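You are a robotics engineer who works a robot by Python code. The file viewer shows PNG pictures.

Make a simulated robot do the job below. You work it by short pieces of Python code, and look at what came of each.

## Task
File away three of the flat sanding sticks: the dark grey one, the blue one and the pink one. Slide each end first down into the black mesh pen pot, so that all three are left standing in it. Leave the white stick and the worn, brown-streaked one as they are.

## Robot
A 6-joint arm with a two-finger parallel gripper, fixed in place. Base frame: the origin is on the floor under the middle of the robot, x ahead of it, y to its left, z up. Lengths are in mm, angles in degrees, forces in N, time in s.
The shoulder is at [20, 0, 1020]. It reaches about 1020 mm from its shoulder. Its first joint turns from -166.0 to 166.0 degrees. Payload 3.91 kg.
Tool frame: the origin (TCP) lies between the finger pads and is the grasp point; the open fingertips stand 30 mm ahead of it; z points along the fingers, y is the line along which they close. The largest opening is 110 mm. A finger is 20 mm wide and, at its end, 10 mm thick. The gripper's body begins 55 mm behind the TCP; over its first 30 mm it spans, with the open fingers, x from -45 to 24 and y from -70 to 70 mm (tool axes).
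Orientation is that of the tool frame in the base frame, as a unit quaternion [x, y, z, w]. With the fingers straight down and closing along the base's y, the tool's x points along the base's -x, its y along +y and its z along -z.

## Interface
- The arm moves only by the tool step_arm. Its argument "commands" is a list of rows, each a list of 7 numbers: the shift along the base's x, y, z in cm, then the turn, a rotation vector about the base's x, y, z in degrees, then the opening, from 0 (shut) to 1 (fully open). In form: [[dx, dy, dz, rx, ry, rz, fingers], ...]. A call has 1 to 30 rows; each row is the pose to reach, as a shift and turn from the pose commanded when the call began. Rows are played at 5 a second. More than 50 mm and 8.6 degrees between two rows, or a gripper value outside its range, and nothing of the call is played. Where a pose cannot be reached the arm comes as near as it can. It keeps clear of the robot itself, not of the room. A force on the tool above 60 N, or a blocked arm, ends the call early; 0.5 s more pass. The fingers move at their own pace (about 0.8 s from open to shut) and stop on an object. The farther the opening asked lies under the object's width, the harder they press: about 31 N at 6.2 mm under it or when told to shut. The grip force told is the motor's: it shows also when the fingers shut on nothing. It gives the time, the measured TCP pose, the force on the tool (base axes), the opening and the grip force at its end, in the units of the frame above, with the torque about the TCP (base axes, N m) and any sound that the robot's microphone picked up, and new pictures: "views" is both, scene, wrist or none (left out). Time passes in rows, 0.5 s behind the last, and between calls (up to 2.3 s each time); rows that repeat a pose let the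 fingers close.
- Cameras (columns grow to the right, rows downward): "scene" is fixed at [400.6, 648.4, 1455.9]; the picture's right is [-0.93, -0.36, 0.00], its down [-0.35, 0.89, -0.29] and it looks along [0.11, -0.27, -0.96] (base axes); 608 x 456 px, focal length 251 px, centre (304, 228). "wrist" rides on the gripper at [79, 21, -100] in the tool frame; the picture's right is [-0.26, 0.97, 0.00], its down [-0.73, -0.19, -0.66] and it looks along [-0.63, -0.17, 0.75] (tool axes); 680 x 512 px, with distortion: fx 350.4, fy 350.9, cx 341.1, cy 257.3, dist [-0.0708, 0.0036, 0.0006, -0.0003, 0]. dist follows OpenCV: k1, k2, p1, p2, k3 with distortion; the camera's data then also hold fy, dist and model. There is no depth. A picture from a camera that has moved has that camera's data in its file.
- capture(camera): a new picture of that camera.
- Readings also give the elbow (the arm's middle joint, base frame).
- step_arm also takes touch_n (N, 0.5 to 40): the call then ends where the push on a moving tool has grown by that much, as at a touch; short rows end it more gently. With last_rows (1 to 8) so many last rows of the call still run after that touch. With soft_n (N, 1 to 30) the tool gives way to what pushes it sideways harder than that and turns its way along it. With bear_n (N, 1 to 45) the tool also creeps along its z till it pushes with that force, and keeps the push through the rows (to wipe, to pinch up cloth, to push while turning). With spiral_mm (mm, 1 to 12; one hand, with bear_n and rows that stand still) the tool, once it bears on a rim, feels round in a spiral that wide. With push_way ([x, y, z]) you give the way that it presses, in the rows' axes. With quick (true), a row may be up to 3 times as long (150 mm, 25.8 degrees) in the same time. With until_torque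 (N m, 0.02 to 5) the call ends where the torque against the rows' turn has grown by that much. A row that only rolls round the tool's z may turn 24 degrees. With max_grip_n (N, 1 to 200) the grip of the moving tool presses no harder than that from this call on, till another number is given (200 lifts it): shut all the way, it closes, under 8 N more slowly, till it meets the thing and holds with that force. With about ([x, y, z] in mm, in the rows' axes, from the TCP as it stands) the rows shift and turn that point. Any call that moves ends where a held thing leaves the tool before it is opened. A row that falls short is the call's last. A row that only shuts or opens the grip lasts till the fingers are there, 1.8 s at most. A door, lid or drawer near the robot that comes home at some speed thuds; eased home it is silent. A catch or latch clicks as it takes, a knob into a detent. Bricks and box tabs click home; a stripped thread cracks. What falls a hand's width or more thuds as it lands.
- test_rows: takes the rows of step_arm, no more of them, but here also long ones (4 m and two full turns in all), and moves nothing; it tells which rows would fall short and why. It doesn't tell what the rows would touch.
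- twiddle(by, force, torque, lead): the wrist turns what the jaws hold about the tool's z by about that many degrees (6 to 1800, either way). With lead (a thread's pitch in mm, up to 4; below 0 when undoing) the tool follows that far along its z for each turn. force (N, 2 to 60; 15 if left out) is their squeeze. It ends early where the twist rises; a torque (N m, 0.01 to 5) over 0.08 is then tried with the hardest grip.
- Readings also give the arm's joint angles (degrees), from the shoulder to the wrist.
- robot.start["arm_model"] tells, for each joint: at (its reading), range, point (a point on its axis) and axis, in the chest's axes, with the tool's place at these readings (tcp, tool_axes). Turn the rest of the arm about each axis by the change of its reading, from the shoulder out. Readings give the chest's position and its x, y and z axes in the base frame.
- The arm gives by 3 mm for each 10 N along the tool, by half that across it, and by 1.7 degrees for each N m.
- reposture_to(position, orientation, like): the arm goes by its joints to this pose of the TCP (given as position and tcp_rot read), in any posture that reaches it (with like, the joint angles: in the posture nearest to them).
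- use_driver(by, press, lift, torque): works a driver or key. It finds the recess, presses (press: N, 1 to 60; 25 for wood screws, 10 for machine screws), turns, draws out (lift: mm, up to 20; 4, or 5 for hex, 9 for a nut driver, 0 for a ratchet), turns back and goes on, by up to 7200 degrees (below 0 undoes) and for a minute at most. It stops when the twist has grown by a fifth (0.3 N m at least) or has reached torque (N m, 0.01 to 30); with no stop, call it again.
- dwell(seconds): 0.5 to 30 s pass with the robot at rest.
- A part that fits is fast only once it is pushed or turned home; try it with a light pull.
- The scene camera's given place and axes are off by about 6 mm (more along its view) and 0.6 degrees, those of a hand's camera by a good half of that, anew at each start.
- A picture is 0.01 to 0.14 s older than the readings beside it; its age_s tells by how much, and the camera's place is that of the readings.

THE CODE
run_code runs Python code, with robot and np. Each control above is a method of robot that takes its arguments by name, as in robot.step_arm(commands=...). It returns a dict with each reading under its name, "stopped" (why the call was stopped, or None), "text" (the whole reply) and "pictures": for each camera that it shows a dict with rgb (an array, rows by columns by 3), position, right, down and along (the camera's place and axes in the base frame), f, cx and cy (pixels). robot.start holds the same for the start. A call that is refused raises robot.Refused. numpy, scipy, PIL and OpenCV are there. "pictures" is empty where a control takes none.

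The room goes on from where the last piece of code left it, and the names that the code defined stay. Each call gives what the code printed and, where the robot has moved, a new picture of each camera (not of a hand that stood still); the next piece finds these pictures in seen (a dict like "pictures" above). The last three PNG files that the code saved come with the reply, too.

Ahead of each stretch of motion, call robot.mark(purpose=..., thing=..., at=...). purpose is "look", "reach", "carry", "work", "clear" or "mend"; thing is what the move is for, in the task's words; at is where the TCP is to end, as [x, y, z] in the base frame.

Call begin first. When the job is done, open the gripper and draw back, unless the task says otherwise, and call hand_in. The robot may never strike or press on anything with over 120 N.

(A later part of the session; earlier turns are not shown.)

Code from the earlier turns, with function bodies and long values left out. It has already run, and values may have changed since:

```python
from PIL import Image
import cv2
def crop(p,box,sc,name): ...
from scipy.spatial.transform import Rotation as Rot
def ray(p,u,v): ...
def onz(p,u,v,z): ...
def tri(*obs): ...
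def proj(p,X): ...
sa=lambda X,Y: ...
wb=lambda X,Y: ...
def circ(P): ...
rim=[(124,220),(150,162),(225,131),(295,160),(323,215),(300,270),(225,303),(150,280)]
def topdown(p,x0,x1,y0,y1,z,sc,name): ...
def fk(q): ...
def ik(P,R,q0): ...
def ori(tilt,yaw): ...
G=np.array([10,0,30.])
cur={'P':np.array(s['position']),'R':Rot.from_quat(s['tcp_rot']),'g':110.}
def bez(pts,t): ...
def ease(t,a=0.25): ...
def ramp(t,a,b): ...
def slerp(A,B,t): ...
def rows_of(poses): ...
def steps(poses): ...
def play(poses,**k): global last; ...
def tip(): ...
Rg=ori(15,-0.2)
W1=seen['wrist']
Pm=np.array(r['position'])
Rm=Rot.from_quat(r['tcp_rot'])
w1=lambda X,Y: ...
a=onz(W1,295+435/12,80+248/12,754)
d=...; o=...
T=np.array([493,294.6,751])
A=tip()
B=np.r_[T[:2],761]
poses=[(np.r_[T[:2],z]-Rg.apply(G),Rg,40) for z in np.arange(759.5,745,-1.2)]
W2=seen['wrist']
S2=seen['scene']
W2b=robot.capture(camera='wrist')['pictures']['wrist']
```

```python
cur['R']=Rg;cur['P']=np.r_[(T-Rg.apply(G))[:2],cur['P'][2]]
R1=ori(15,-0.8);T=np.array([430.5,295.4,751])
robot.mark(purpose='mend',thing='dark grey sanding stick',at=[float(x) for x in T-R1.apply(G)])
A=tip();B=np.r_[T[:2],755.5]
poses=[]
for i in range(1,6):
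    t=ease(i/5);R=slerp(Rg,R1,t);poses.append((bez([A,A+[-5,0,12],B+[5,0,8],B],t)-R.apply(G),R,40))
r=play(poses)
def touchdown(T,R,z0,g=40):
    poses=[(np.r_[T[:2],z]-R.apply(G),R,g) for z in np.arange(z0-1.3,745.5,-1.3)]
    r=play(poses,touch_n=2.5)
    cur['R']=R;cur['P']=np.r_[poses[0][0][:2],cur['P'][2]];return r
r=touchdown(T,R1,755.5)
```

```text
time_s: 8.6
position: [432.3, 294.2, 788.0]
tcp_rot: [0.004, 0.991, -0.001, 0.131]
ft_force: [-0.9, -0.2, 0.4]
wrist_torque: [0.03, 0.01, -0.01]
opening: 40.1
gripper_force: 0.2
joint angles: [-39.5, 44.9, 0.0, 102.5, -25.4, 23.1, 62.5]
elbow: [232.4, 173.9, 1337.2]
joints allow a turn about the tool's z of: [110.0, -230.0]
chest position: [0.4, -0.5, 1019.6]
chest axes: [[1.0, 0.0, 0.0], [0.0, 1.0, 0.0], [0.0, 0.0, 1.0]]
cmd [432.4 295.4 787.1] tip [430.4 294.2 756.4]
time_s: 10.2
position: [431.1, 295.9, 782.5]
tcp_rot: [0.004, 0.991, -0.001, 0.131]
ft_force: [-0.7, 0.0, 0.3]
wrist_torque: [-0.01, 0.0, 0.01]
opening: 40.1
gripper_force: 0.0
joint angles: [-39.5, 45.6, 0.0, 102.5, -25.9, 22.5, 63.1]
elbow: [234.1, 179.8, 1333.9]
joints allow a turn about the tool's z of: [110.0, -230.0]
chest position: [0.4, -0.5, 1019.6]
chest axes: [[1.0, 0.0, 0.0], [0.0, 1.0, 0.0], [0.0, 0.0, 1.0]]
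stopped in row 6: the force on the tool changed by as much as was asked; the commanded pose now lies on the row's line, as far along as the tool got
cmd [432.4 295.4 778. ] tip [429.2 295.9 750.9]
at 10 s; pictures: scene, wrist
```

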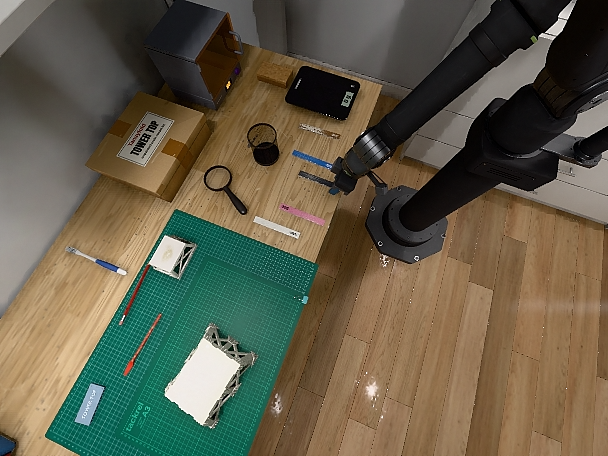

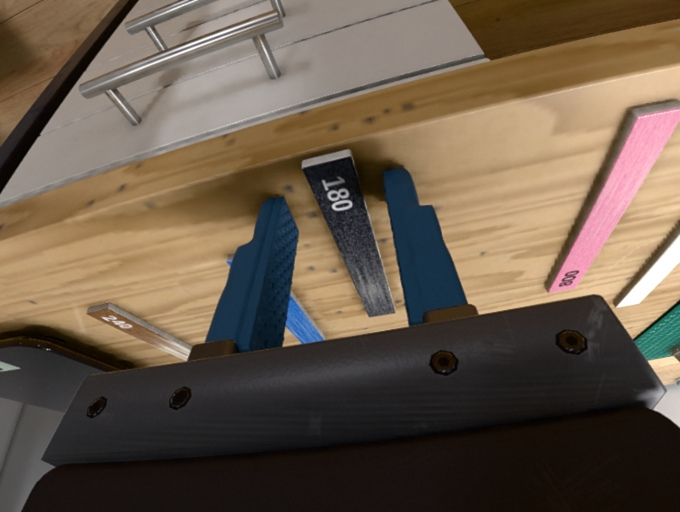

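```python
W3=seen['wrist']
robot.mark(purpose='reach',thing='dark grey sanding stick',at=[float(x) for x in cur['P']])
r=play([(cur['P'],cur['R'],0)],max_grip_n=18)
```

```text
time_s: 11.6
position: [431.1, 295.9, 782.5]
tcp_rot: [0.004, 0.991, -0.001, 0.131]
ft_force: [0.4, -0.7, -0.3]
mean force: [-0.07, 0.01, -0.15]
wrist_torque: [-0.01, 0.01, 0.05]
opening: 18.0
gripper_force: 17.4
joint angles: [-39.5, 45.6, 0.0, 102.5, -25.9, 22.5, 63.2]
elbow: [234.1, 179.8, 1333.9]
joints allow a turn about the tool's z of: [110.0, -230.0]
chest position: [0.4, -0.5, 1019.6]
chest axes: [[1.0, 0.0, 0.0], [0.0, 1.0, 0.0], [0.0, 0.0, 1.0]]
cmd [432.4 295.4 782.5] tip [429.2 295.9 750.9]
at 12 s; pictures: scene, wrist
```

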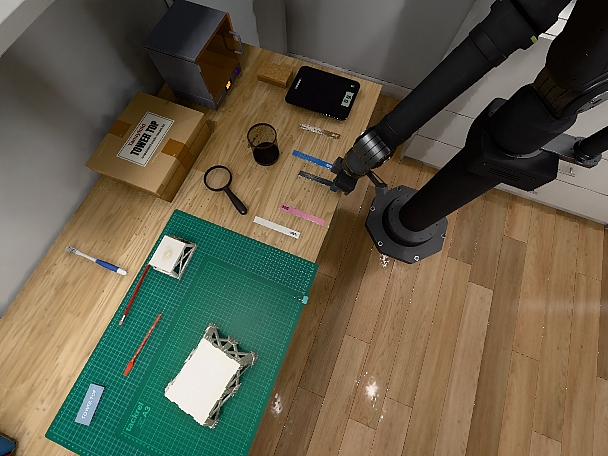

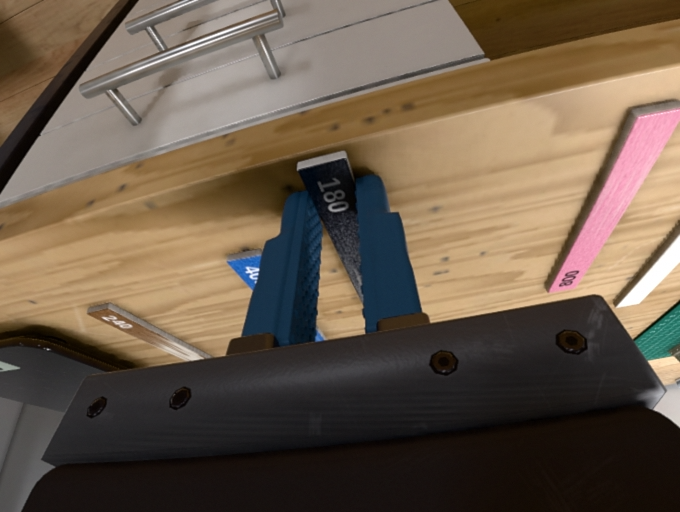

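```python
POT=np.array([674.,270.5]);YAW=-75;U=np.array([np.cos(np.radians(YAW)),np.sin(np.radians(YAW)),0])
F=G+ori(15,0).inv().apply([126,0,2])   # stick's foot in the tool frame
def carry(off,lean,N=20,zf=868):
    Rp=ori(15-90+lean,YAW);A=tip();foot=np.r_[POT,zf]-off*U;B=foot+Rp.apply(G-F);poses=[]
    for i in range(1,N+1):
        t=ease(i/N,0.2);w=ramp(t,0.06,1);w=ease(w,0.15);R=slerp(cur['R'],Rp,w)
        p=bez([A,A+[0,0,150],B+np.r_[(A-B)[:2]*0.45,25],B],t)
        poses.append((p-R.apply(G),R,0))
    return poses
poses=carry(8,4);print(steps(poses))
q=last['joint angles']
for P,R,g in poses:
    q,e=ik(P,R,q);f=P+R.apply(F);print(P+R.apply(G),f,round(np.linalg.norm(f[:2]-POT)),q)
print(robot.test_rows(commands=[[float(x) for x in w] for w in rows_of(poses)])['text'])
```

```text
(np.float64(27.011091129019352), np.float64(8.497479803406316))
[430.5 295.4 754.4] [556.5 293.6 756.4] 120 [-39.6  45.1   0.  102.5 -25.4  23.   63. ]
[430.9 295.4 764.9] [556.9 293.6 766.9] 119 [-39.5  43.7   0.  102.5 -24.2  24.1  61.7]
[432.4 295.3 782.1] [558.4 293.5 784. ] 118 [-39.4  41.7   0.  102.4 -22.3  26.1  59.5]
[436.3 295.2 805.5] [562.3 291.  804.4] 114 [-38.4  39.1   0.  101.5 -16.5  29.3  54.2]
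[443.3 295.  831.2] [568.5 284.2 821.3] 106 [-35.8  36.9   0.   99.2  -6.2  34.3  46.2]
[452.7 294.8 855.6] [575.  275.3 832.6] 99 [-32.2  35.8   0.   96.    4.6  40.8  39.6]
[464.2 294.4 878.7] [581.8 267.6 842.1] 92 [-28.7  35.6   0.   92.2  12.8  47.8  36.2]
[477.7 294.1 900.2] [588.6 261.3 850.1] 86 [-25.3  36.3   0.   88.3  19.5  54.7  34.9]
[492.9 293.6 920. ] [595.3 256.6 856.7] 80 [-22.   37.6   0.   84.1  25.4  61.3  35.3]
[509.5 293.2 937.9] [602.1 253.6 862. ] 74 [-19.1  39.4   0.   80.   30.8  67.4  36.8]
[527.5 292.7 953.7] [608.7 252.4 866.2] 68 [-16.3  41.7   0.   75.9  36.1  72.9  39.2]
[546.4 292.1 967.3] [615.4 252.9 869.4] 61 [-13.9  44.3   0.   71.9  41.3  77.8  42.3]
[566.2 291.6 978.6] [622.  255.1 871.6] 54 [-11.7  47.    0.   68.2  46.7  81.8  46. ]
[586.5 291.  987.3] [628.7 259.1 872.9] 47 [-9.8 49.9  0.  64.9 52.3 85.  50.1]
[607.2 290.4 993.3] [635.5 264.6 873.2] 39 [-8.3 52.8  0.  61.9 58.  87.3 54.5]
[628.1 289.8 996.5] [642.7 271.5 872.6] 31 [-6.9 55.8  0.  59.4 63.8 88.8 58.8]
[646.2 289.3 996.8] [652.7 276.3 871.6] 22 [-6.2 58.2  0.  56.7 67.3 89.6 62.1]
[659.  288.9 995.5] [662.5 278.  870. ] 14 [-5.9 60.   0.  54.2 68.7 90.2 63.9]
[666.6 288.7 994.1] [669.5 278.3 868.6] 9 [-5.8 61.2  0.  52.4 68.9 90.5 64.8]
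[669.1 288.6 993.6] [671.9 278.2 868. ] 8 [-5.8 61.6  0.  51.7 69.  90.6 65.1]
every row is in reach
at 12 s; pictures: scene, wrist
```

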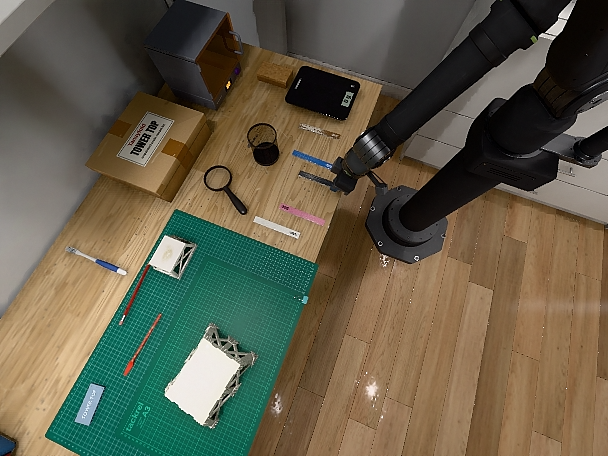

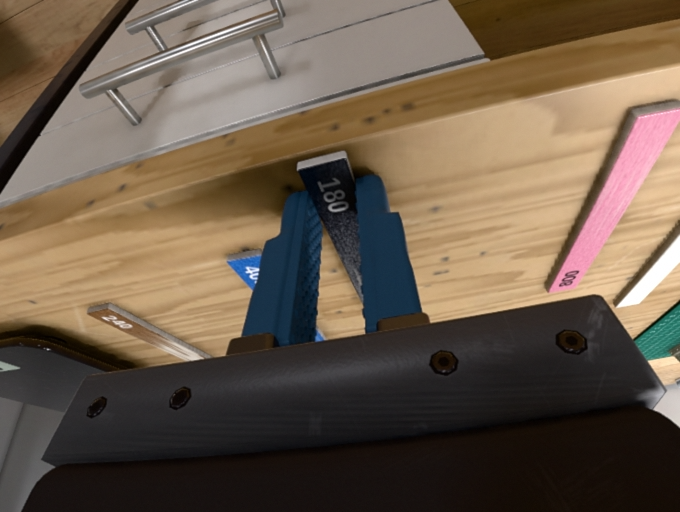

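```python
poses=carry(8,5,N=21);print(steps(poses))
def final(off,lean,z=753):
    Rp=ori(15-90+lean,YAW);return np.r_[POT,z]-off*U-Rp.apply(F),Rp
robot.mark(purpose='carry',thing='dark grey sanding stick',at=[float(x) for x in final(17,9)[0]])
r=play(poses)
```

```text
(np.float64(25.620642233249097), np.float64(8.043077212063597))
time_s: 16.1
position: [676.2, 259.8, 996.0]
tcp_rot: [0.496, 0.652, 0.35, -0.454]
ft_force: [0.5, 0.1, 0.4]
wrist_torque: [-0.03, 0.01, 0.04]
opening: 17.8
gripper_force: 17.2
joint angles: [-6.0, 61.3, 0.0, 51.6, 68.0, 90.2, 65.1]
elbow: [371.7, 35.5, 1249.6]
joints allow a turn about the tool's z of: [100.0, -230.0]
chest position: [0.4, -0.5, 1019.6]
chest axes: [[1.0, 0.0, 0.0], [0.0, 1.0, 0.0], [0.0, 0.0, 1.0]]
cmd [676.8 260.2 994.2] tip [667.9 290.3 995.1]
at 16 s; pictures: scene, wrist
```

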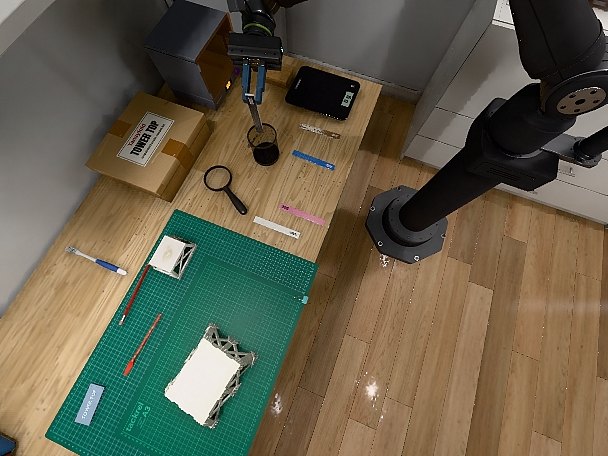

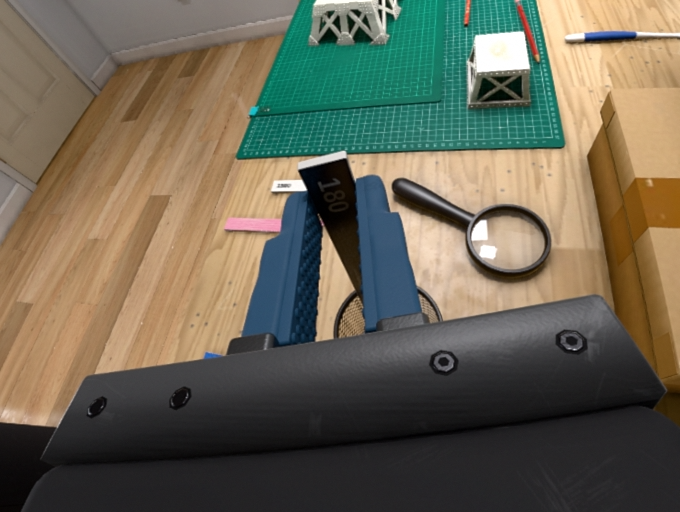

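```python
W4=seen['wrist'];S4=seen['scene']
def overlay(p,box,sc,name,pts):
    im=Image.fromarray(p['rgb']).crop(box); im=np.array(im.resize((im.width*sc,im.height*sc),Image.BICUBIC))
    for u,v in (proj(p,np.array(pts))-box[:2])*sc: cv2.circle(im,(int(u),int(v)),2,(255,0,0),-1)
    Image.fromarray(im).save(name)
def meas(): return np.array(last['position']),Rot.from_quat(last['tcp_rot'])
Pm,Rm=meas()
ring=[np.r_[POT+40*np.array([np.cos(a),np.sin(a)]),843] for a in np.linspace(0,2*np.pi,24)]
pts=ring+[Pm+Rm.apply(F),Pm+Rm.apply(G)]
overlay(S4,(220,55,310,175),8,'a.png',pts);overlay(W4,(290,240,470,360),6,'b.png',pts)
```

```text
at 16 s; pictures: a.png, b.png
```

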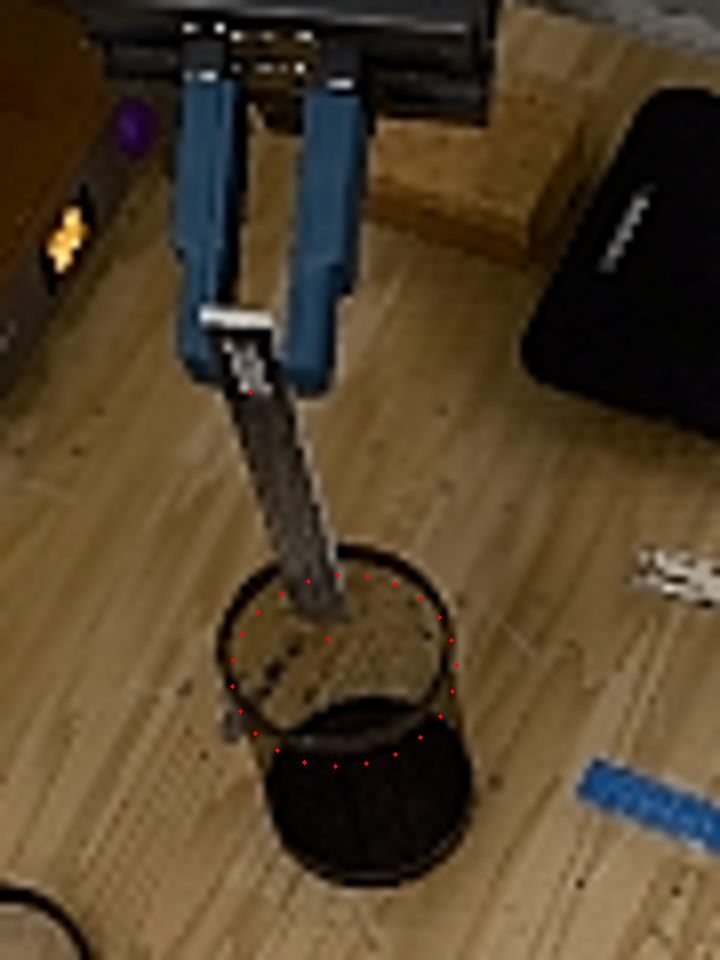

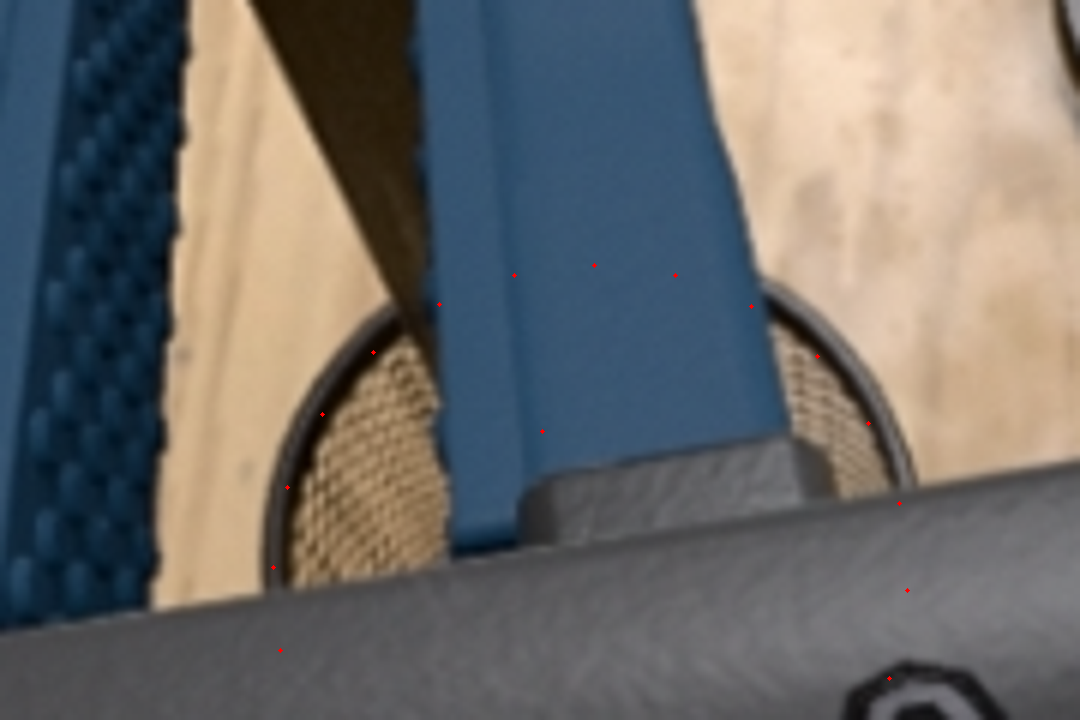

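```python
w4=lambda X,Y:(W4,290+X/6,240+Y/6)
rimw=[(275,570),(280,490),(305,420),(345,360),(392,315),(772,292),(830,345),(875,412),(903,478)]
for z in (840,845,850,855): print(z,circ([onz(*w4(*b),z) for b in rimw])[:2],circ([onz(*sa(*b),z)+[-1.5,6,0] for b in rim])[:2])
```

```text
840 (array([673.3, 274.5]), np.float64(40.7)) (array([680.9, 267.5]), np.float64(41.1))
845 (array([674.1, 273.1]), np.float64(39.9)) (array([678.6, 270.7]), np.float64(40.8))
850 (array([674.9, 271.8]), np.float64(39.2)) (array([676.3, 273.8]), np.float64(40.5))
855 (array([675.6, 270.4]), np.float64(38.4)) (array([674., 277.]), np.float64(40.1))
at 16 s; pictures: none, as the robot has not moved
```

```python
POT=np.array([675,271.5])
def insert(off,lean,z,N=8):
    f0=cur['P']+cur['R'].apply(F);f1=np.r_[POT,z]-off*U;Rp=ori(15-90+lean,YAW);poses=[]
    for i in range(1,N+1):
        t=ease(i/N,0.3);R=slerp(cur['R'],Rp,t);poses.append((f0+(f1-f0)*t-R.apply(F),R,0))
    return poses
robot.mark(purpose='carry',thing='dark grey sanding stick',at=[float(x) for x in final(16,9)[0]])
r=play(insert(16,9,761))
if not r['stopped']:
    poses=[(*final(16,9,z),0) for z in np.arange(759.5,747,-1.5)]
    r=play(poses,touch_n=2)
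    cur['R']=poses[0][1];cur['P']=np.r_[poses[0][0][:2],cur['P'][2]]
Pm,Rm=meas();print('foot',Pm+Rm.apply(F))
```

```text
time_s: 18.0
position: [673.5, 277.4, 888.5]
tcp_rot: [0.509, 0.667, 0.333, -0.43]
ft_force: [0.0, 0.5, 0.0]
wrist_torque: [0.0, 0.03, 0.02]
opening: 17.8
gripper_force: 17.6
joint angles: [-7.8, 68.5, 0.0, 52.3, 65.7, 83.6, 58.6]
elbow: [395.4, 52.4, 1203.2]
joints allow a turn about the tool's z of: [110.0, -230.0]
chest position: [0.4, -0.5, 1019.6]
chest axes: [[1.0, 0.0, 0.0], [0.0, 1.0, 0.0], [0.0, 0.0, 1.0]]
cmd [673.4 277.5 888.2] tip [665.3 307.8 885.4]
time_s: 19.9
position: [672.4, 277.4, 880.7]
tcp_rot: [0.509, 0.667, 0.333, -0.43]
ft_force: [0.7, 0.0, 0.3]
wrist_torque: [0.03, -0.02, 0.0]
opening: 17.8
gripper_force: 17.7
joint angles: [-7.9, 69.0, 0.0, 52.3, 65.8, 83.3, 58.2]
elbow: [399.1, 51.2, 1199.8]
joints allow a turn about the tool's z of: [110.0, -230.0]
chest position: [0.4, -0.5, 1019.6]
chest axes: [[1.0, 0.0, 0.0], [0.0, 1.0, 0.0], [0.0, 0.0, 1.0]]
stopped in row 7: the force on the tool changed by as much as was asked; the commanded pose now lies on the row's line, as far along as the tool got
cmd [673.4 277.5 874.7] tip [664.2 307.8 877.6]
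foot [670.7 286.9 753.5]
at 20 s; pictures: scene, wrist
```

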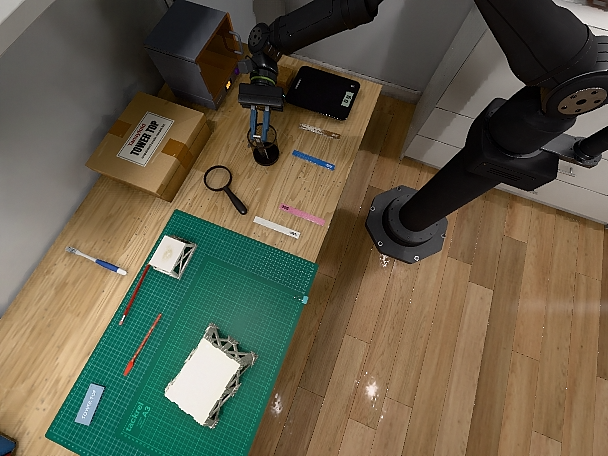

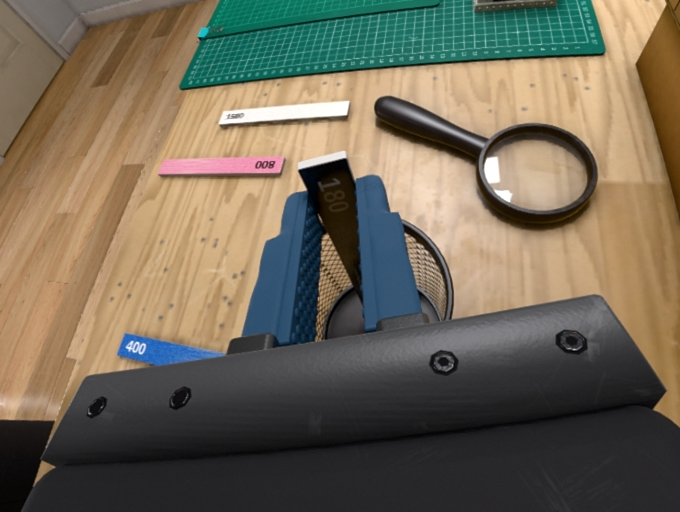

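```python
robot.mark(purpose='clear',thing='dark grey sanding stick',at=[float(x) for x in cur['P']])
r=play([(cur['P'],cur['R'],40)])
print('before/after closing',onz(W3,327,161,755),onz(W3,322,162.5,755))
def handpts(g):
    p=[[x,sy*(g/2+dy),z] for x in (-10,0,10) for sy in (-1,1) for dy in (0,10) for z in np.arange(-55,31,5)]
    p+=[[x,y,z] for x in (-45,-20,0,24) for y in np.arange(-70,71,10) for z in (-55,-70,-85)]
    p+=[[x,y,z] for x in (-55,45) for y in np.arange(-70,71,20) for z in (-90,-130)]
    return np.array(p,float)
def clear(P,R,g):
    X=P+R.apply(handpts(g));dr=np.linalg.norm(X[:,:2]-POT,axis=1)-41.5;dz=X[:,2]-851.5
    return np.where((dr<0)&(dz<0),np.maximum(dr,dz),np.hypot(np.maximum(dr,0),np.maximum(dz,0))).min()
def back(T,Rg,N=20):
    A=tip();B=T+[-4,0,35];poses=[]
    for i in range(1,N+1):
        t=ease(i/N,0.2);w=ease(ramp(i/N,0.08,1),0.12);R=slerp(cur['R'],Rg,w)
        p=bez([A,A+55*U+[0,0,65],B+[40,0,130],B],t)
        poses.append((p-R.apply(G),R,40))
    return poses
Tb=np.array([474,238,751.]);Rb=ori(15,-2.3)
poses=back(Tb,Rb);print(steps(poses));q=last['joint angles']
top=tip()+[0,0,15]
for P,R,g in poses:
    q,e=ik(P,R,q);print(P+R.apply(G),round(clear(P,R,g)),R.inv().apply(top-P),q)
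```

```text
time_s: 20.6
position: [672.4, 277.4, 880.7]
tcp_rot: [0.509, 0.667, 0.333, -0.43]
ft_force: [-0.8, -0.1, -0.5]
mean force: [0.04, 0.07, -0.29]
wrist_torque: [0.0, -0.01, 0.0]
opening: 40.0
gripper_force: 0.1
joint angles: [-7.9, 69.0, 0.0, 52.3, 65.8, 83.3, 58.2]
elbow: [399.1, 51.2, 1199.8]
joints allow a turn about the tool's z of: [110.0, -230.0]
chest position: [0.4, -0.5, 1019.6]
chest axes: [[1.0, 0.0, 0.0], [0.0, 1.0, 0.0], [0.0, 0.0, 1.0]]
cmd [673.4 277.5 880.7] tip [664.2 307.8 877.6]
before/after closing [415.  296.7 755. ] [415.1 294.8 755. ]
(np.float64(23.142090094083656), np.float64(6.451814327705987))
[665.5 306.7 879.1] 9 [22.8  0.  25.7] [-7.8 69.   0.  52.1 65.8 83.6 58.7]
[666.1 303.  883.5] 14 [20.4  0.5 30.7] [-7.5 68.6  0.  52.1 65.4 83.9 58.8]
[665.6 297.2 890. ] 20 [16.8  2.8 38.2] [-7.3 67.7  0.  51.8 63.3 84.5 58.3]
[662.6 289.6 897.7] 27 [13.2  8.4 46.9] [-7.3 66.1  0.  51.4 59.1 84.9 56.7]
[655.9 281.7 904.5] 33 [ 9.9 17.7 54.4] [-7.6 64.   0.  52.  54.4 84.8 54.1]
[646.4 274.6 909. ] 39 [ 6.5 29.6 59.1] [-8.1 61.6  0.  53.7 49.8 84.  51.1]
[634.3 268.1 911.4] 44 [ 2.1 43.3 60.8] [-8.8 58.8  0.  56.3 45.4 82.4 47.8]
[620.3 262.4 911.5] 50 [-4.1 58.1 59.6] [-9.7 56.   0.  59.6 41.2 80.1 44.4]
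[604.7 257.4 909.3] 51 [-12.6  73.   55.7] [-10.7  53.    0.   63.5  37.1  77.   41.1]
[588.  253.  904.9] 52 [-23.9  87.2  49.6] [-12.   50.1   0.   67.8  33.2  73.3  38. ]
[570.6 249.3 898.3] 55 [-38.1  99.9  41.5] [-13.5  47.3   0.   72.4  29.4  68.9  35.3]
[553.1 246.1 889.3] 62 [-55.2 110.3  31.9] [-15.2  44.8   0.   77.1  25.7  63.9  33.1]
[535.9 243.5 877.9] 73 [-74.8 117.6  21.3] [-17.2  42.6   0.   81.8  21.8  58.5  31.4]
[519.4 241.5 864.3] 86 [-96.6 121.4  10.2] [-19.3  40.9   0.   86.4  17.8  52.6  30.6]
[504.1 239.9 848.3] 101 [-120.   121.2   -1.2] [-21.6  39.8   0.   90.8  13.3  46.3  30.8]
[490.5 238.8 829.9] 108 [-144.4  116.6  -12.5] [-24.1  39.4   0.   94.8   7.9  39.9  32.3]
[480.2 238.3 811.9] 115 [-167.6  107.   -21. ] [-26.6  39.7   0.   98.1   0.9  33.7  35.9]
[474.1 238.  797.9] 125 [-187.1   93.   -23.6] [-29.   40.2   0.  100.7  -8.5  28.7  42. ]
[471. 238. 789.] 132 [-199.4   81.7  -23.5] [-30.6  40.8   0.  102.2 -16.7  25.8  48.1]
[470. 238. 786.] 134 [-203.3   77.7  -23.2] [-31.1  41.1   0.  102.7 -19.8  24.9  50.6]
at 21 s; pictures: scene, wrist
```

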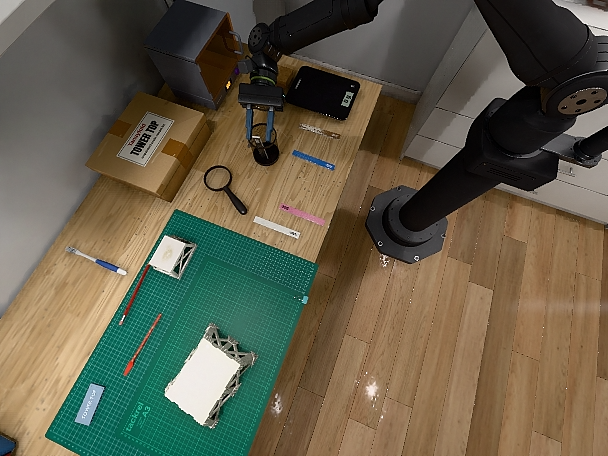

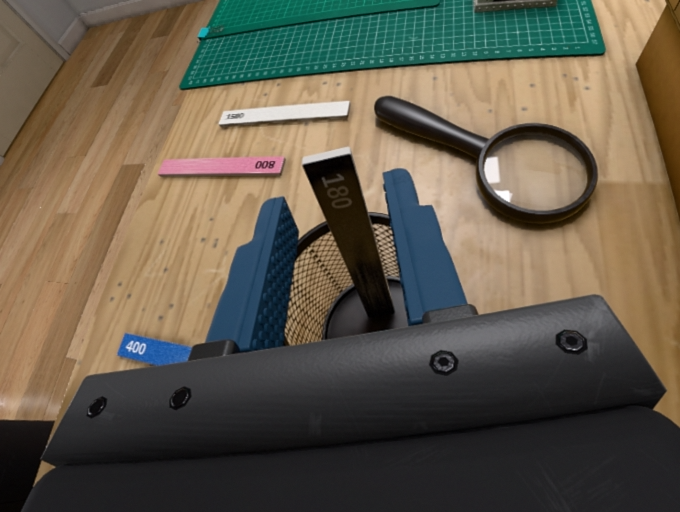

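```python
W5=seen['wrist']
poses=back(Tb,Rb,17);print(steps(poses))
robot.mark(purpose='reach',thing='blue sanding stick',at=[float(x) for x in Tb-Rb.apply(G)])
r=play(poses)
W6=robot.capture(camera='wrist')['pictures']['wrist']
topdown(W6,420,720,150,450,755,3,'a.png')
crop(W6,(280,80,420,300),5,'b.png')
```

```text
(np.float64(26.984236421897894), np.float64(7.590369797301164))
time_s: 24.4
position: [472.0, 239.3, 817.7]
tcp_rot: [0.014, 0.991, -0.001, 0.132]
ft_force: [0.5, 0.0, -0.2]
wrist_torque: [0.01, 0.04, 0.03]
opening: 40.0
gripper_force: 0.1
joint angles: [-31.1, 41.0, 0.0, 102.9, -19.8, 24.5, 50.0]
elbow: [237.2, 131.8, 1359.5]
joints allow a turn about the tool's z of: [120.0, -220.0]
chest position: [0.4, -0.5, 1019.6]
chest axes: [[1.0, 0.0, 0.0], [0.0, 1.0, 0.0], [0.0, 0.0, 1.0]]
cmd [471.9 237.9 817.6] tip [470.2 239.4 786.1]
at 24 s; pictures: scene, wrist, a.png, b.png
```

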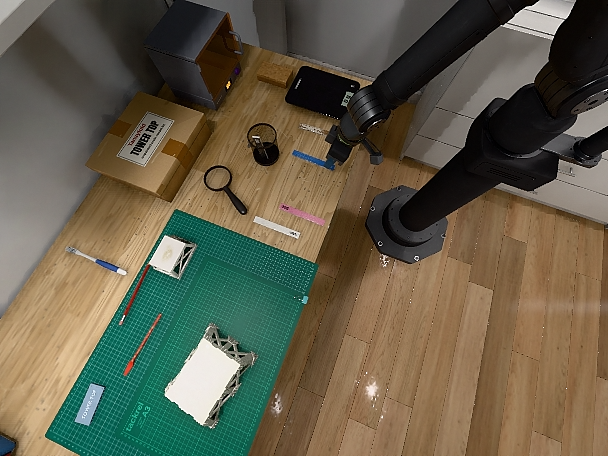

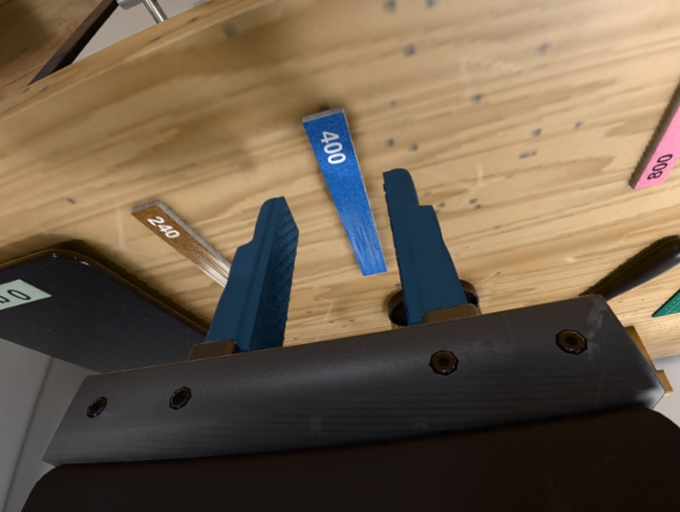

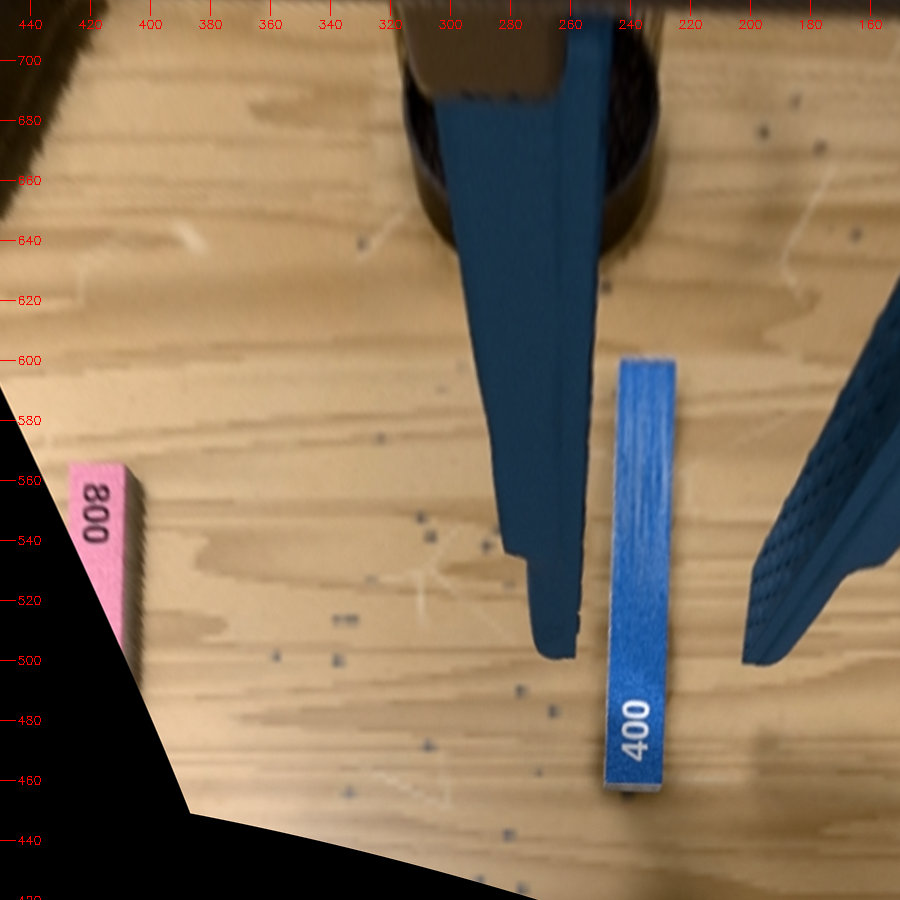

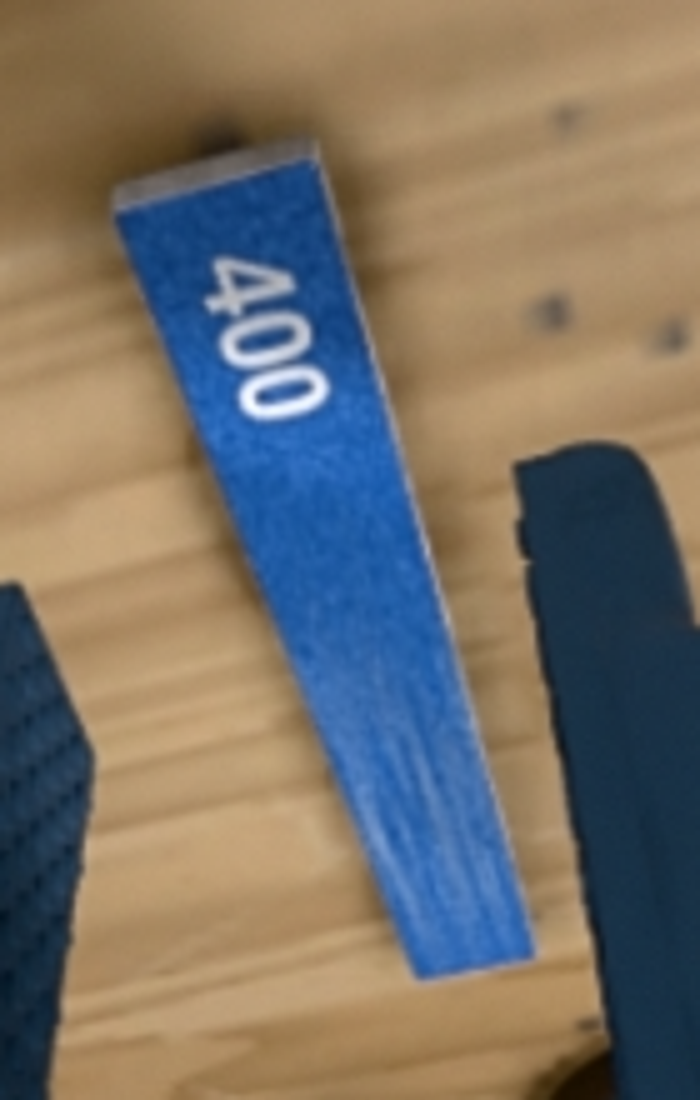

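```python
Tb=np.array([473.5,239.5,751.]);Rb=ori(15,-2.0)
robot.mark(purpose='reach',thing='blue sanding stick',at=[float(x) for x in Tb-Rb.apply(G)])
def descend(T,R):
    A=tip();B=np.r_[T[:2],755.5];R0=cur['R'];poses=[]
    for t in (0.3,0.75,1):
        Ri=slerp(R0,R,t);poses.append((bez([A,B+[0,0,14],B],t)-Ri.apply(G),Ri,40))
    r=play(poses)
    if not r['stopped']: touchdown(T,R,755.5)
descend(Tb,Rb)
```

```text
time_s: 25.4
position: [474.3, 239.7, 788.5]
tcp_rot: [0.017, 0.991, -0.001, 0.132]
ft_force: [0.4, 0.2, 0.1]
wrist_torque: [0.01, 0.02, 0.03]
opening: 40.0
gripper_force: 0.1
joint angles: [-31.0, 45.1, 0.0, 102.1, -22.5, 21.4, 53.0]
elbow: [256.2, 144.4, 1339.0]
joints allow a turn about the tool's z of: [120.0, -220.0]
chest position: [0.4, -0.5, 1019.6]
chest axes: [[1.0, 0.0, 0.0], [0.0, 1.0, 0.0], [0.0, 0.0, 1.0]]
cmd [475.4 239.4 787.1] tip [472.5 239.8 756.9]
time_s: 27.2
position: [474.2, 239.9, 781.9]
tcp_rot: [0.017, 0.991, -0.001, 0.132]
ft_force: [-0.8, 0.0, 0.5]
wrist_torque: [0.01, 0.01, 0.01]
opening: 40.0
gripper_force: 0.0
joint angles: [-31.0, 45.8, 0.0, 102.0, -23.1, 20.9, 53.7]
elbow: [261.0, 143.5, 1333.5]
joints allow a turn about the tool's z of: [120.0, -220.0]
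chest position: [0.4, -0.5, 1019.6]
chest axes: [[1.0, 0.0, 0.0], [0.0, 1.0, 0.0], [0.0, 0.0, 1.0]]
stopped in row 7: the force on the tool changed by as much as was asked; the commanded pose now lies on the row's line, as far along as the tool got
cmd [475.4 239.4 778. ] tip [472.4 240.  750.3]
at 27 s; pictures: scene, wrist
```

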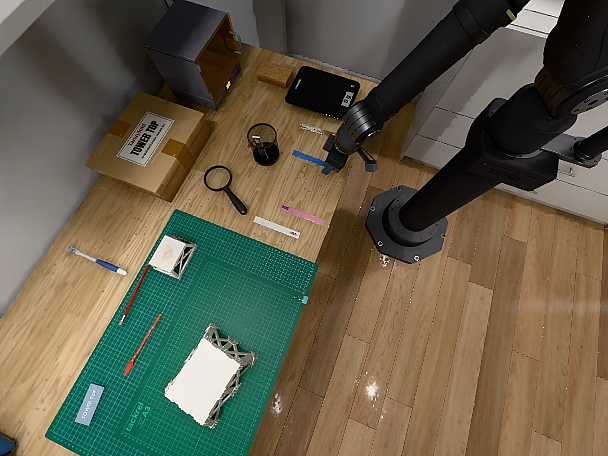

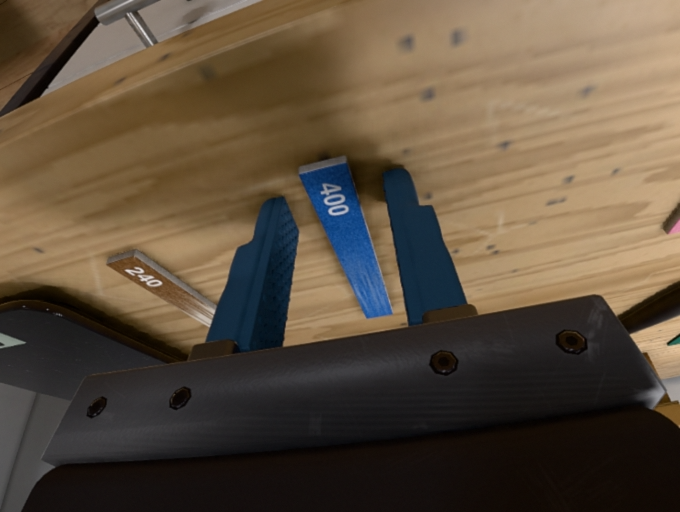

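```python
r=play([(cur['P'],cur['R'],0)],max_grip_n=18)
F=G+ori(15,0).inv().apply([127.3,0,2])
poses=carry(-2,7,N=21,zf=872);print(steps(poses))
def footclear(poses):
    m=1e9;m2=1e9
    others=np.array([np.r_[POT,z]-(o+(z-753)*0.2)*U for z in range(850,895,5) for o in (8,16)])
    for P,R,g in poses:
        X=np.array([P+R.apply(G+(F-G)*t) for t in np.linspace(0,1,20)])
        dr=np.linalg.norm(X[:,:2]-POT,axis=1)-41.5;dz=X[:,2]-851.5
        m=min(m,np.hypot(np.maximum(dr,0),np.maximum(dz,0)).min());m2=min(m2,np.linalg.norm(X[:,None]-others,axis=2).min())
    return m,m2
fc=footclear(poses);print(fc)
for P,R,g in poses: print(P+R.apply(F))
if 16<r['opening']<21 and fc[0]>15 and fc[1]>20 and steps(poses)[1]<8.6:
    robot.mark(purpose='carry',thing='blue sanding stick',at=[float(x) for x in final(6,11)[0]])
    r=play(poses)
```

```text
time_s: 28.5
position: [474.1, 239.9, 781.9]
tcp_rot: [0.017, 0.991, -0.001, 0.132]
ft_force: [0.3, 0.3, -0.4]
mean force: [-0.1, 0.02, -0.06]
wrist_torque: [0.01, 0.02, 0.01]
opening: 18.0
gripper_force: 17.5
joint angles: [-31.0, 45.8, 0.0, 102.0, -23.1, 20.9, 53.6]
elbow: [261.0, 143.5, 1333.5]
joints allow a turn about the tool's z of: [120.0, -220.0]
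chest position: [0.4, -0.5, 1019.6]
chest axes: [[1.0, 0.0, 0.0], [0.0, 1.0, 0.0], [0.0, 0.0, 1.0]]
cmd [475.4 239.4 781.9] tip [472.3 240.  750.3]
(np.float64(25.495311363992403), np.float64(7.8942295686084805))
(np.float64(20.5), np.float64(33.14754892899331))
[600.7 235.1 755.5]
[601.  235.1 765. ]
[602.  235.4 780.7]
[604.7 234.3 800.1]
[609.1 230.  817.9]
[613.8 223.3 830.1]
[618.3 217.7 840.2]
[622.6 213.8 848.9]
[626.7 211.6 856.3]
[630.6 211.1 862.5]
[634.2 212.5 867.6]
[637.7 215.7 871.6]
[641.  220.6 874.6]
[644.2 227.3 876.6]
[647.3 235.5 877.6]
[650.5 245.3 877.6]
[654.5 256.  876.7]
[661.4 263.4 875.5]
[668.5 267.3 873.9]
[673.7 269.1 872.5]
[675.5 269.6 872. ]
time_s: 33.0
position: [677.6, 256.0, 999.8]
tcp_rot: [0.502, 0.661, 0.34, -0.442]
ft_force: [-0.6, 0.6, -0.6]
wrist_torque: [-0.05, 0.0, 0.04]
opening: 18.0
gripper_force: 17.6
joint angles: [-5.9, 60.7, 0.0, 50.8, 66.0, 90.0, 66.3]
elbow: [371.3, 39.3, 1252.9]
joints allow a turn about the tool's z of: [100.0, -230.0]
chest position: [0.4, -0.5, 1019.6]
chest axes: [[1.0, 0.0, 0.0], [0.0, 1.0, 0.0], [0.0, 0.0, 1.0]]
cmd [ 679.2  256.  1000.1] tip [669.3 286.4 997.7]
at 33 s; pictures: scene, wrist
```

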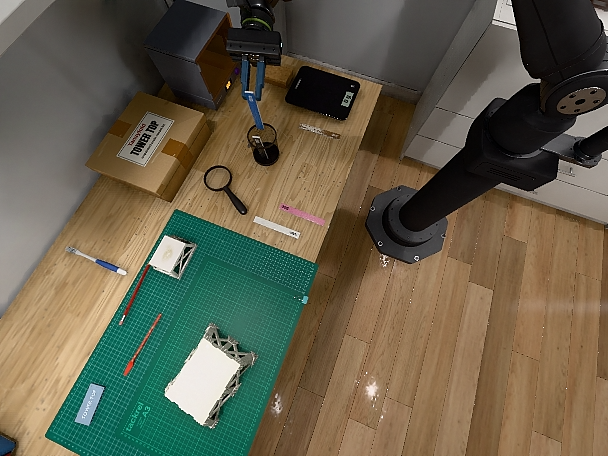

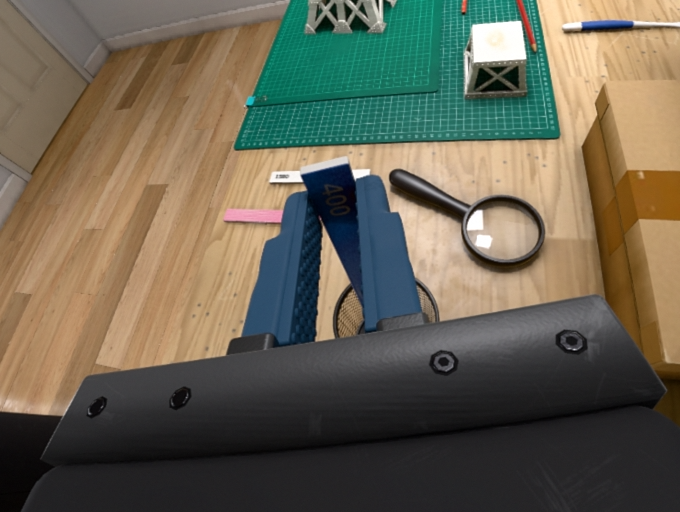

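```python
def putin(off,lean):
    r=play(insert(off,lean,759))
    if not r['stopped']:
        poses=[(*final(off,lean,z),0) for z in np.arange(757.5,747,-1.5)]
        r=play(poses,touch_n=2)
        cur['R']=poses[0][1];cur['P']=np.r_[poses[0][0][:2],cur['P'][2]]
    Pm,Rm=meas();print('foot',Pm+Rm.apply(F))
print(min(clear(P,R,40) for P,R,g in insert(6,11,750)))
putin(6,11)
```

```text
5.1036415361511445
time_s: 34.9
position: [673.7, 273.1, 887.5]
tcp_rot: [0.514, 0.674, 0.323, -0.421]
ft_force: [0.3, 0.4, -0.4]
wrist_torque: [0.0, 0.01, 0.0]
opening: 18.0
gripper_force: 16.9
joint angles: [-7.7, 68.1, 0.0, 52.3, 64.0, 83.0, 59.4]
elbow: [394.9, 49.7, 1203.6]
joints allow a turn about the tool's z of: [110.0, -230.0]
chest position: [0.4, -0.5, 1019.6]
chest axes: [[1.0, 0.0, 0.0], [0.0, 1.0, 0.0], [0.0, 0.0, 1.0]]
cmd [674.8 272.4 887.7] tip [665.5 303.4 883.4]
time_s: 36.2
position: [673.4, 272.2, 884.7]
tcp_rot: [0.515, 0.672, 0.325, -0.421]
ft_force: [0.2, 0.4, -0.2]
wrist_torque: [-0.01, -0.03, -0.04]
opening: 18.0
gripper_force: 17.6
joint angles: [-7.6, 68.4, 0.0, 52.2, 64.0, 82.9, 59.2]
elbow: [395.3, 52.8, 1205.5]
joints allow a turn about the tool's z of: [110.0, -230.0]
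chest position: [0.4, -0.5, 1019.6]
chest axes: [[1.0, 0.0, 0.0], [0.0, 1.0, 0.0], [0.0, 0.0, 1.0]]
stopped in row 4: the force on the tool changed by as much as was asked; the commanded pose now lies on the row's line, as far along as the tool got
cmd [674.8 272.4 877.2] tip [665.3 302.5 880.7]
foot [672.3 277.8 756. ]
at 36 s; pictures: scene, wrist
```

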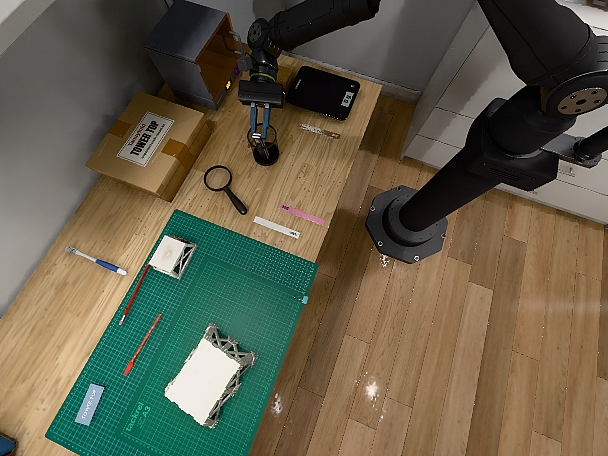

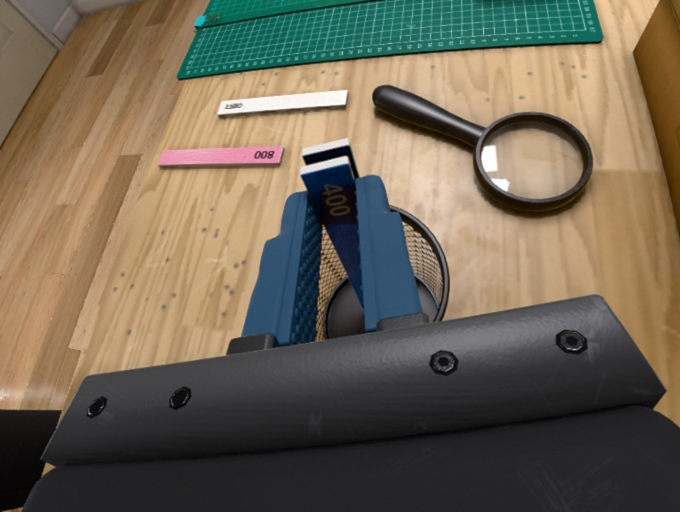

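```python
robot.mark(purpose='clear',thing='blue sanding stick',at=[float(x) for x in cur['P']])
r=play([(cur['P'],cur['R'],40)])
W7=robot.capture(camera='wrist')['pictures']['wrist']
print('pink',onz(W7,160.5,156.5,755),onz(W7,282,153,755),onz(W3,660,113,755))
Tp=np.array([440.5,421,751.]);Rk=ori(15,-1.3)
def back(T,Rg,N=20):
    A=tip();B=T+[-4,0,35];poses=[]
    for i in range(1,N+1):
        t=ease(i/N,0.2);w=ease(ramp(i/N,0.08,1),0.12);R=slerp(cur['R'],Rg,w)
        p=bez([A,A+55*U+[0,0,75],B+[40,-35,130],B],t)
        poses.append((p-R.apply(G),R,40))
    return poses
poses=back(Tp,Rk,17);print(steps(poses));q=last['joint angles']
tops=np.array([np.r_[POT,z]-(o+(z-753)*0.2)*U+w*np.array([-U[1],U[0],0]) for z in range(850,896,5) for o in (6,16) for w in (-9.5,0,9.5)])
for P,R,g in poses:
    q,e=ik(P,R,q);print(P+R.apply(G),round(clear(P,R,g)),np.linalg.norm((P+R.apply(handpts(g)))[:,None]-tops,axis=2).min().round(),q)
```

```text
time_s: 37.0
position: [673.4, 272.3, 884.6]
tcp_rot: [0.515, 0.672, 0.325, -0.421]
ft_force: [-0.3, 0.4, 0.4]
mean force: [-0.09, 0.11, 0.0]
wrist_torque: [-0.01, 0.0, -0.03]
opening: 40.0
gripper_force: 0.1
joint angles: [-7.6, 68.4, 0.0, 52.2, 64.0, 82.9, 59.2]
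elbow: [395.3, 52.8, 1205.5]
joints allow a turn about the tool's z of: [110.0, -230.0]
chest position: [0.4, -0.5, 1019.6]
chest axes: [[1.0, 0.0, 0.0], [0.0, 1.0, 0.0], [0.0, 0.0, 1.0]]
cmd [674.8 272.4 884.7] tip [665.3 302.6 880.6]
pink [421.3 421.1 755. ] [564.1 417.9 755. ] [428.4 420.7 755. ]
(np.float64(33.523947472772115), np.float64(7.537358101776448))
[667.  301.  882.9] 13 11.0 [-7.6 68.   0.  52.2 63.9 83.1 59.6]
[667.3 296.8 889.6] 20 12.0 [-7.3 67.4  0.  52.2 63.1 83.6 59.7]
[664.9 292.3 899.2] 29 13.0 [-7.5 65.9  0.  51.7 59.7 84.1 58.6]
[657.  290.6 908.9] 38 16.0 [-8.3 63.5  0.  52.  54.5 83.9 56.2]
[643.9 293.3 915.2] 45 14.0 [-9.8 60.7  0.  53.8 49.5 82.6 53.2]
[626.7 299.9 918.1] 51 14.0 [-11.9  57.6   0.   56.8  44.8  80.2  50.2]
[606.4 309.7 917.5] 59 22.0 [-14.4  54.4   0.   60.5  40.2  76.8  47.4]
[583.8 321.9 913.4] 70 44.0 [-17.5  51.4   0.   64.6  35.8  72.6  45.2]
[559.8 336.  906. ] 87 69.0 [-21.   48.7   0.   68.8  31.3  67.8  43.7]
[535.5 351.1 895.3] 108 81.0 [-25.   46.6   0.   72.8  26.6  62.6  43.2]
[511.6 366.6 881.4] 122 100.0 [-29.3  45.1   0.   76.5  21.4  57.2  43.8]
[489.2 381.8 864.3] 135 123.0 [-33.7  44.4   0.   79.6  15.6  51.8  45.6]
[469.  395.9 844.1] 150 147.0 [-38.2  44.7   0.   82.2   8.7  46.8  48.8]
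[452.5 408.2 821.4] 163 167.0 [-42.4  45.8   0.   84.    0.7  42.3  53.3]
[442.6 415.9 802.4] 174 181.0 [-46.   47.2   0.   85.2  -8.6  39.1  58.7]
[437.9 419.8 790.2] 182 190.0 [-48.4  48.3   0.   85.9 -16.6  37.5  63.5]
[436.5 421.  786. ] 184 193.0 [-49.2  48.8   0.   86.1 -19.4  37.1  65.2]
at 37 s; pictures: scene, wrist
```

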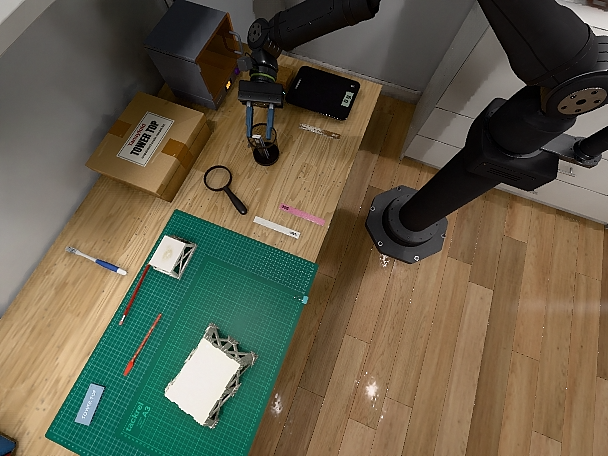

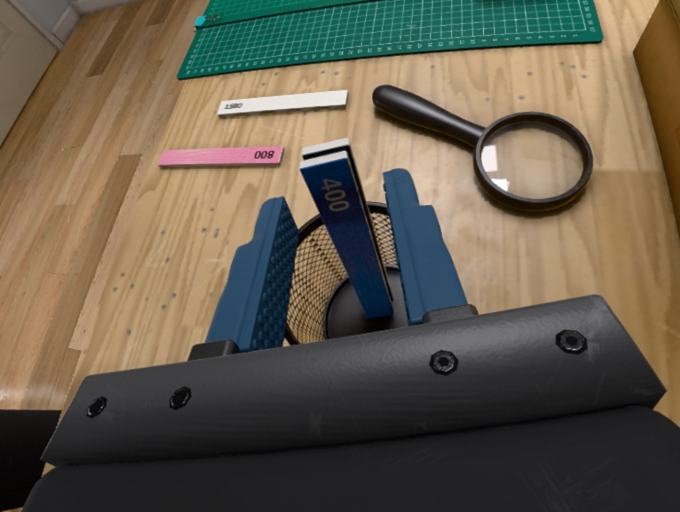

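```python
def back(T,Rg,N=20):
    A=tip();B=T+[-4,0,35];poses=[]
    for i in range(1,N+1):
        t=ease(i/N,0.2);w=ease(ramp(i/N,0.08,1),0.12);R=slerp(cur['R'],Rg,w)
        p=bez([A,A+72*U+[0,0,90],B+[40,-45,130],B],t)
        poses.append((p-R.apply(G),R,40))
    return poses
poses=back(Tp,Rk,17);print(steps(poses),[np.linalg.norm((P+R.apply(handpts(g)))[:,None]-tops,axis=2).min().round() for P,R,g in poses][:8])
robot.mark(purpose='reach',thing='pink sanding stick',at=[float(x) for x in Tp-Rk.apply(G)])
r=play(poses)
W8=robot.capture(camera='wrist')['pictures']['wrist']
topdown(W8,400,700,240,540,755,3,'a.png')
```

```text
(np.float64(35.01621201931512), np.float64(7.537358101776448)) [np.float64(11.0), np.float64(13.0), np.float64(18.0), np.float64(24.0), np.float64(25.0), np.float64(23.0), np.float64(26.0), np.float64(42.0)]
time_s: 40.8
position: [437.2, 420.6, 817.4]
tcp_rot: [0.007, 0.992, -0.001, 0.129]
ft_force: [-0.1, 0.1, -0.3]
wrist_torque: [0.0, -0.01, 0.03]
opening: 40.0
gripper_force: 0.0
joint angles: [-49.1, 48.8, 0.0, 86.3, -19.3, 36.7, 64.6]
elbow: [212.8, 222.6, 1317.6]
joints allow a turn about the tool's z of: [100.0, -230.0]
chest position: [0.4, -0.5, 1019.6]
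chest axes: [[1.0, 0.0, 0.0], [0.0, 1.0, 0.0], [0.0, 0.0, 1.0]]
cmd [438.4 421.  817.6] tip [435.2 420.6 785.8]
at 41 s; pictures: scene, wrist, a.png
```

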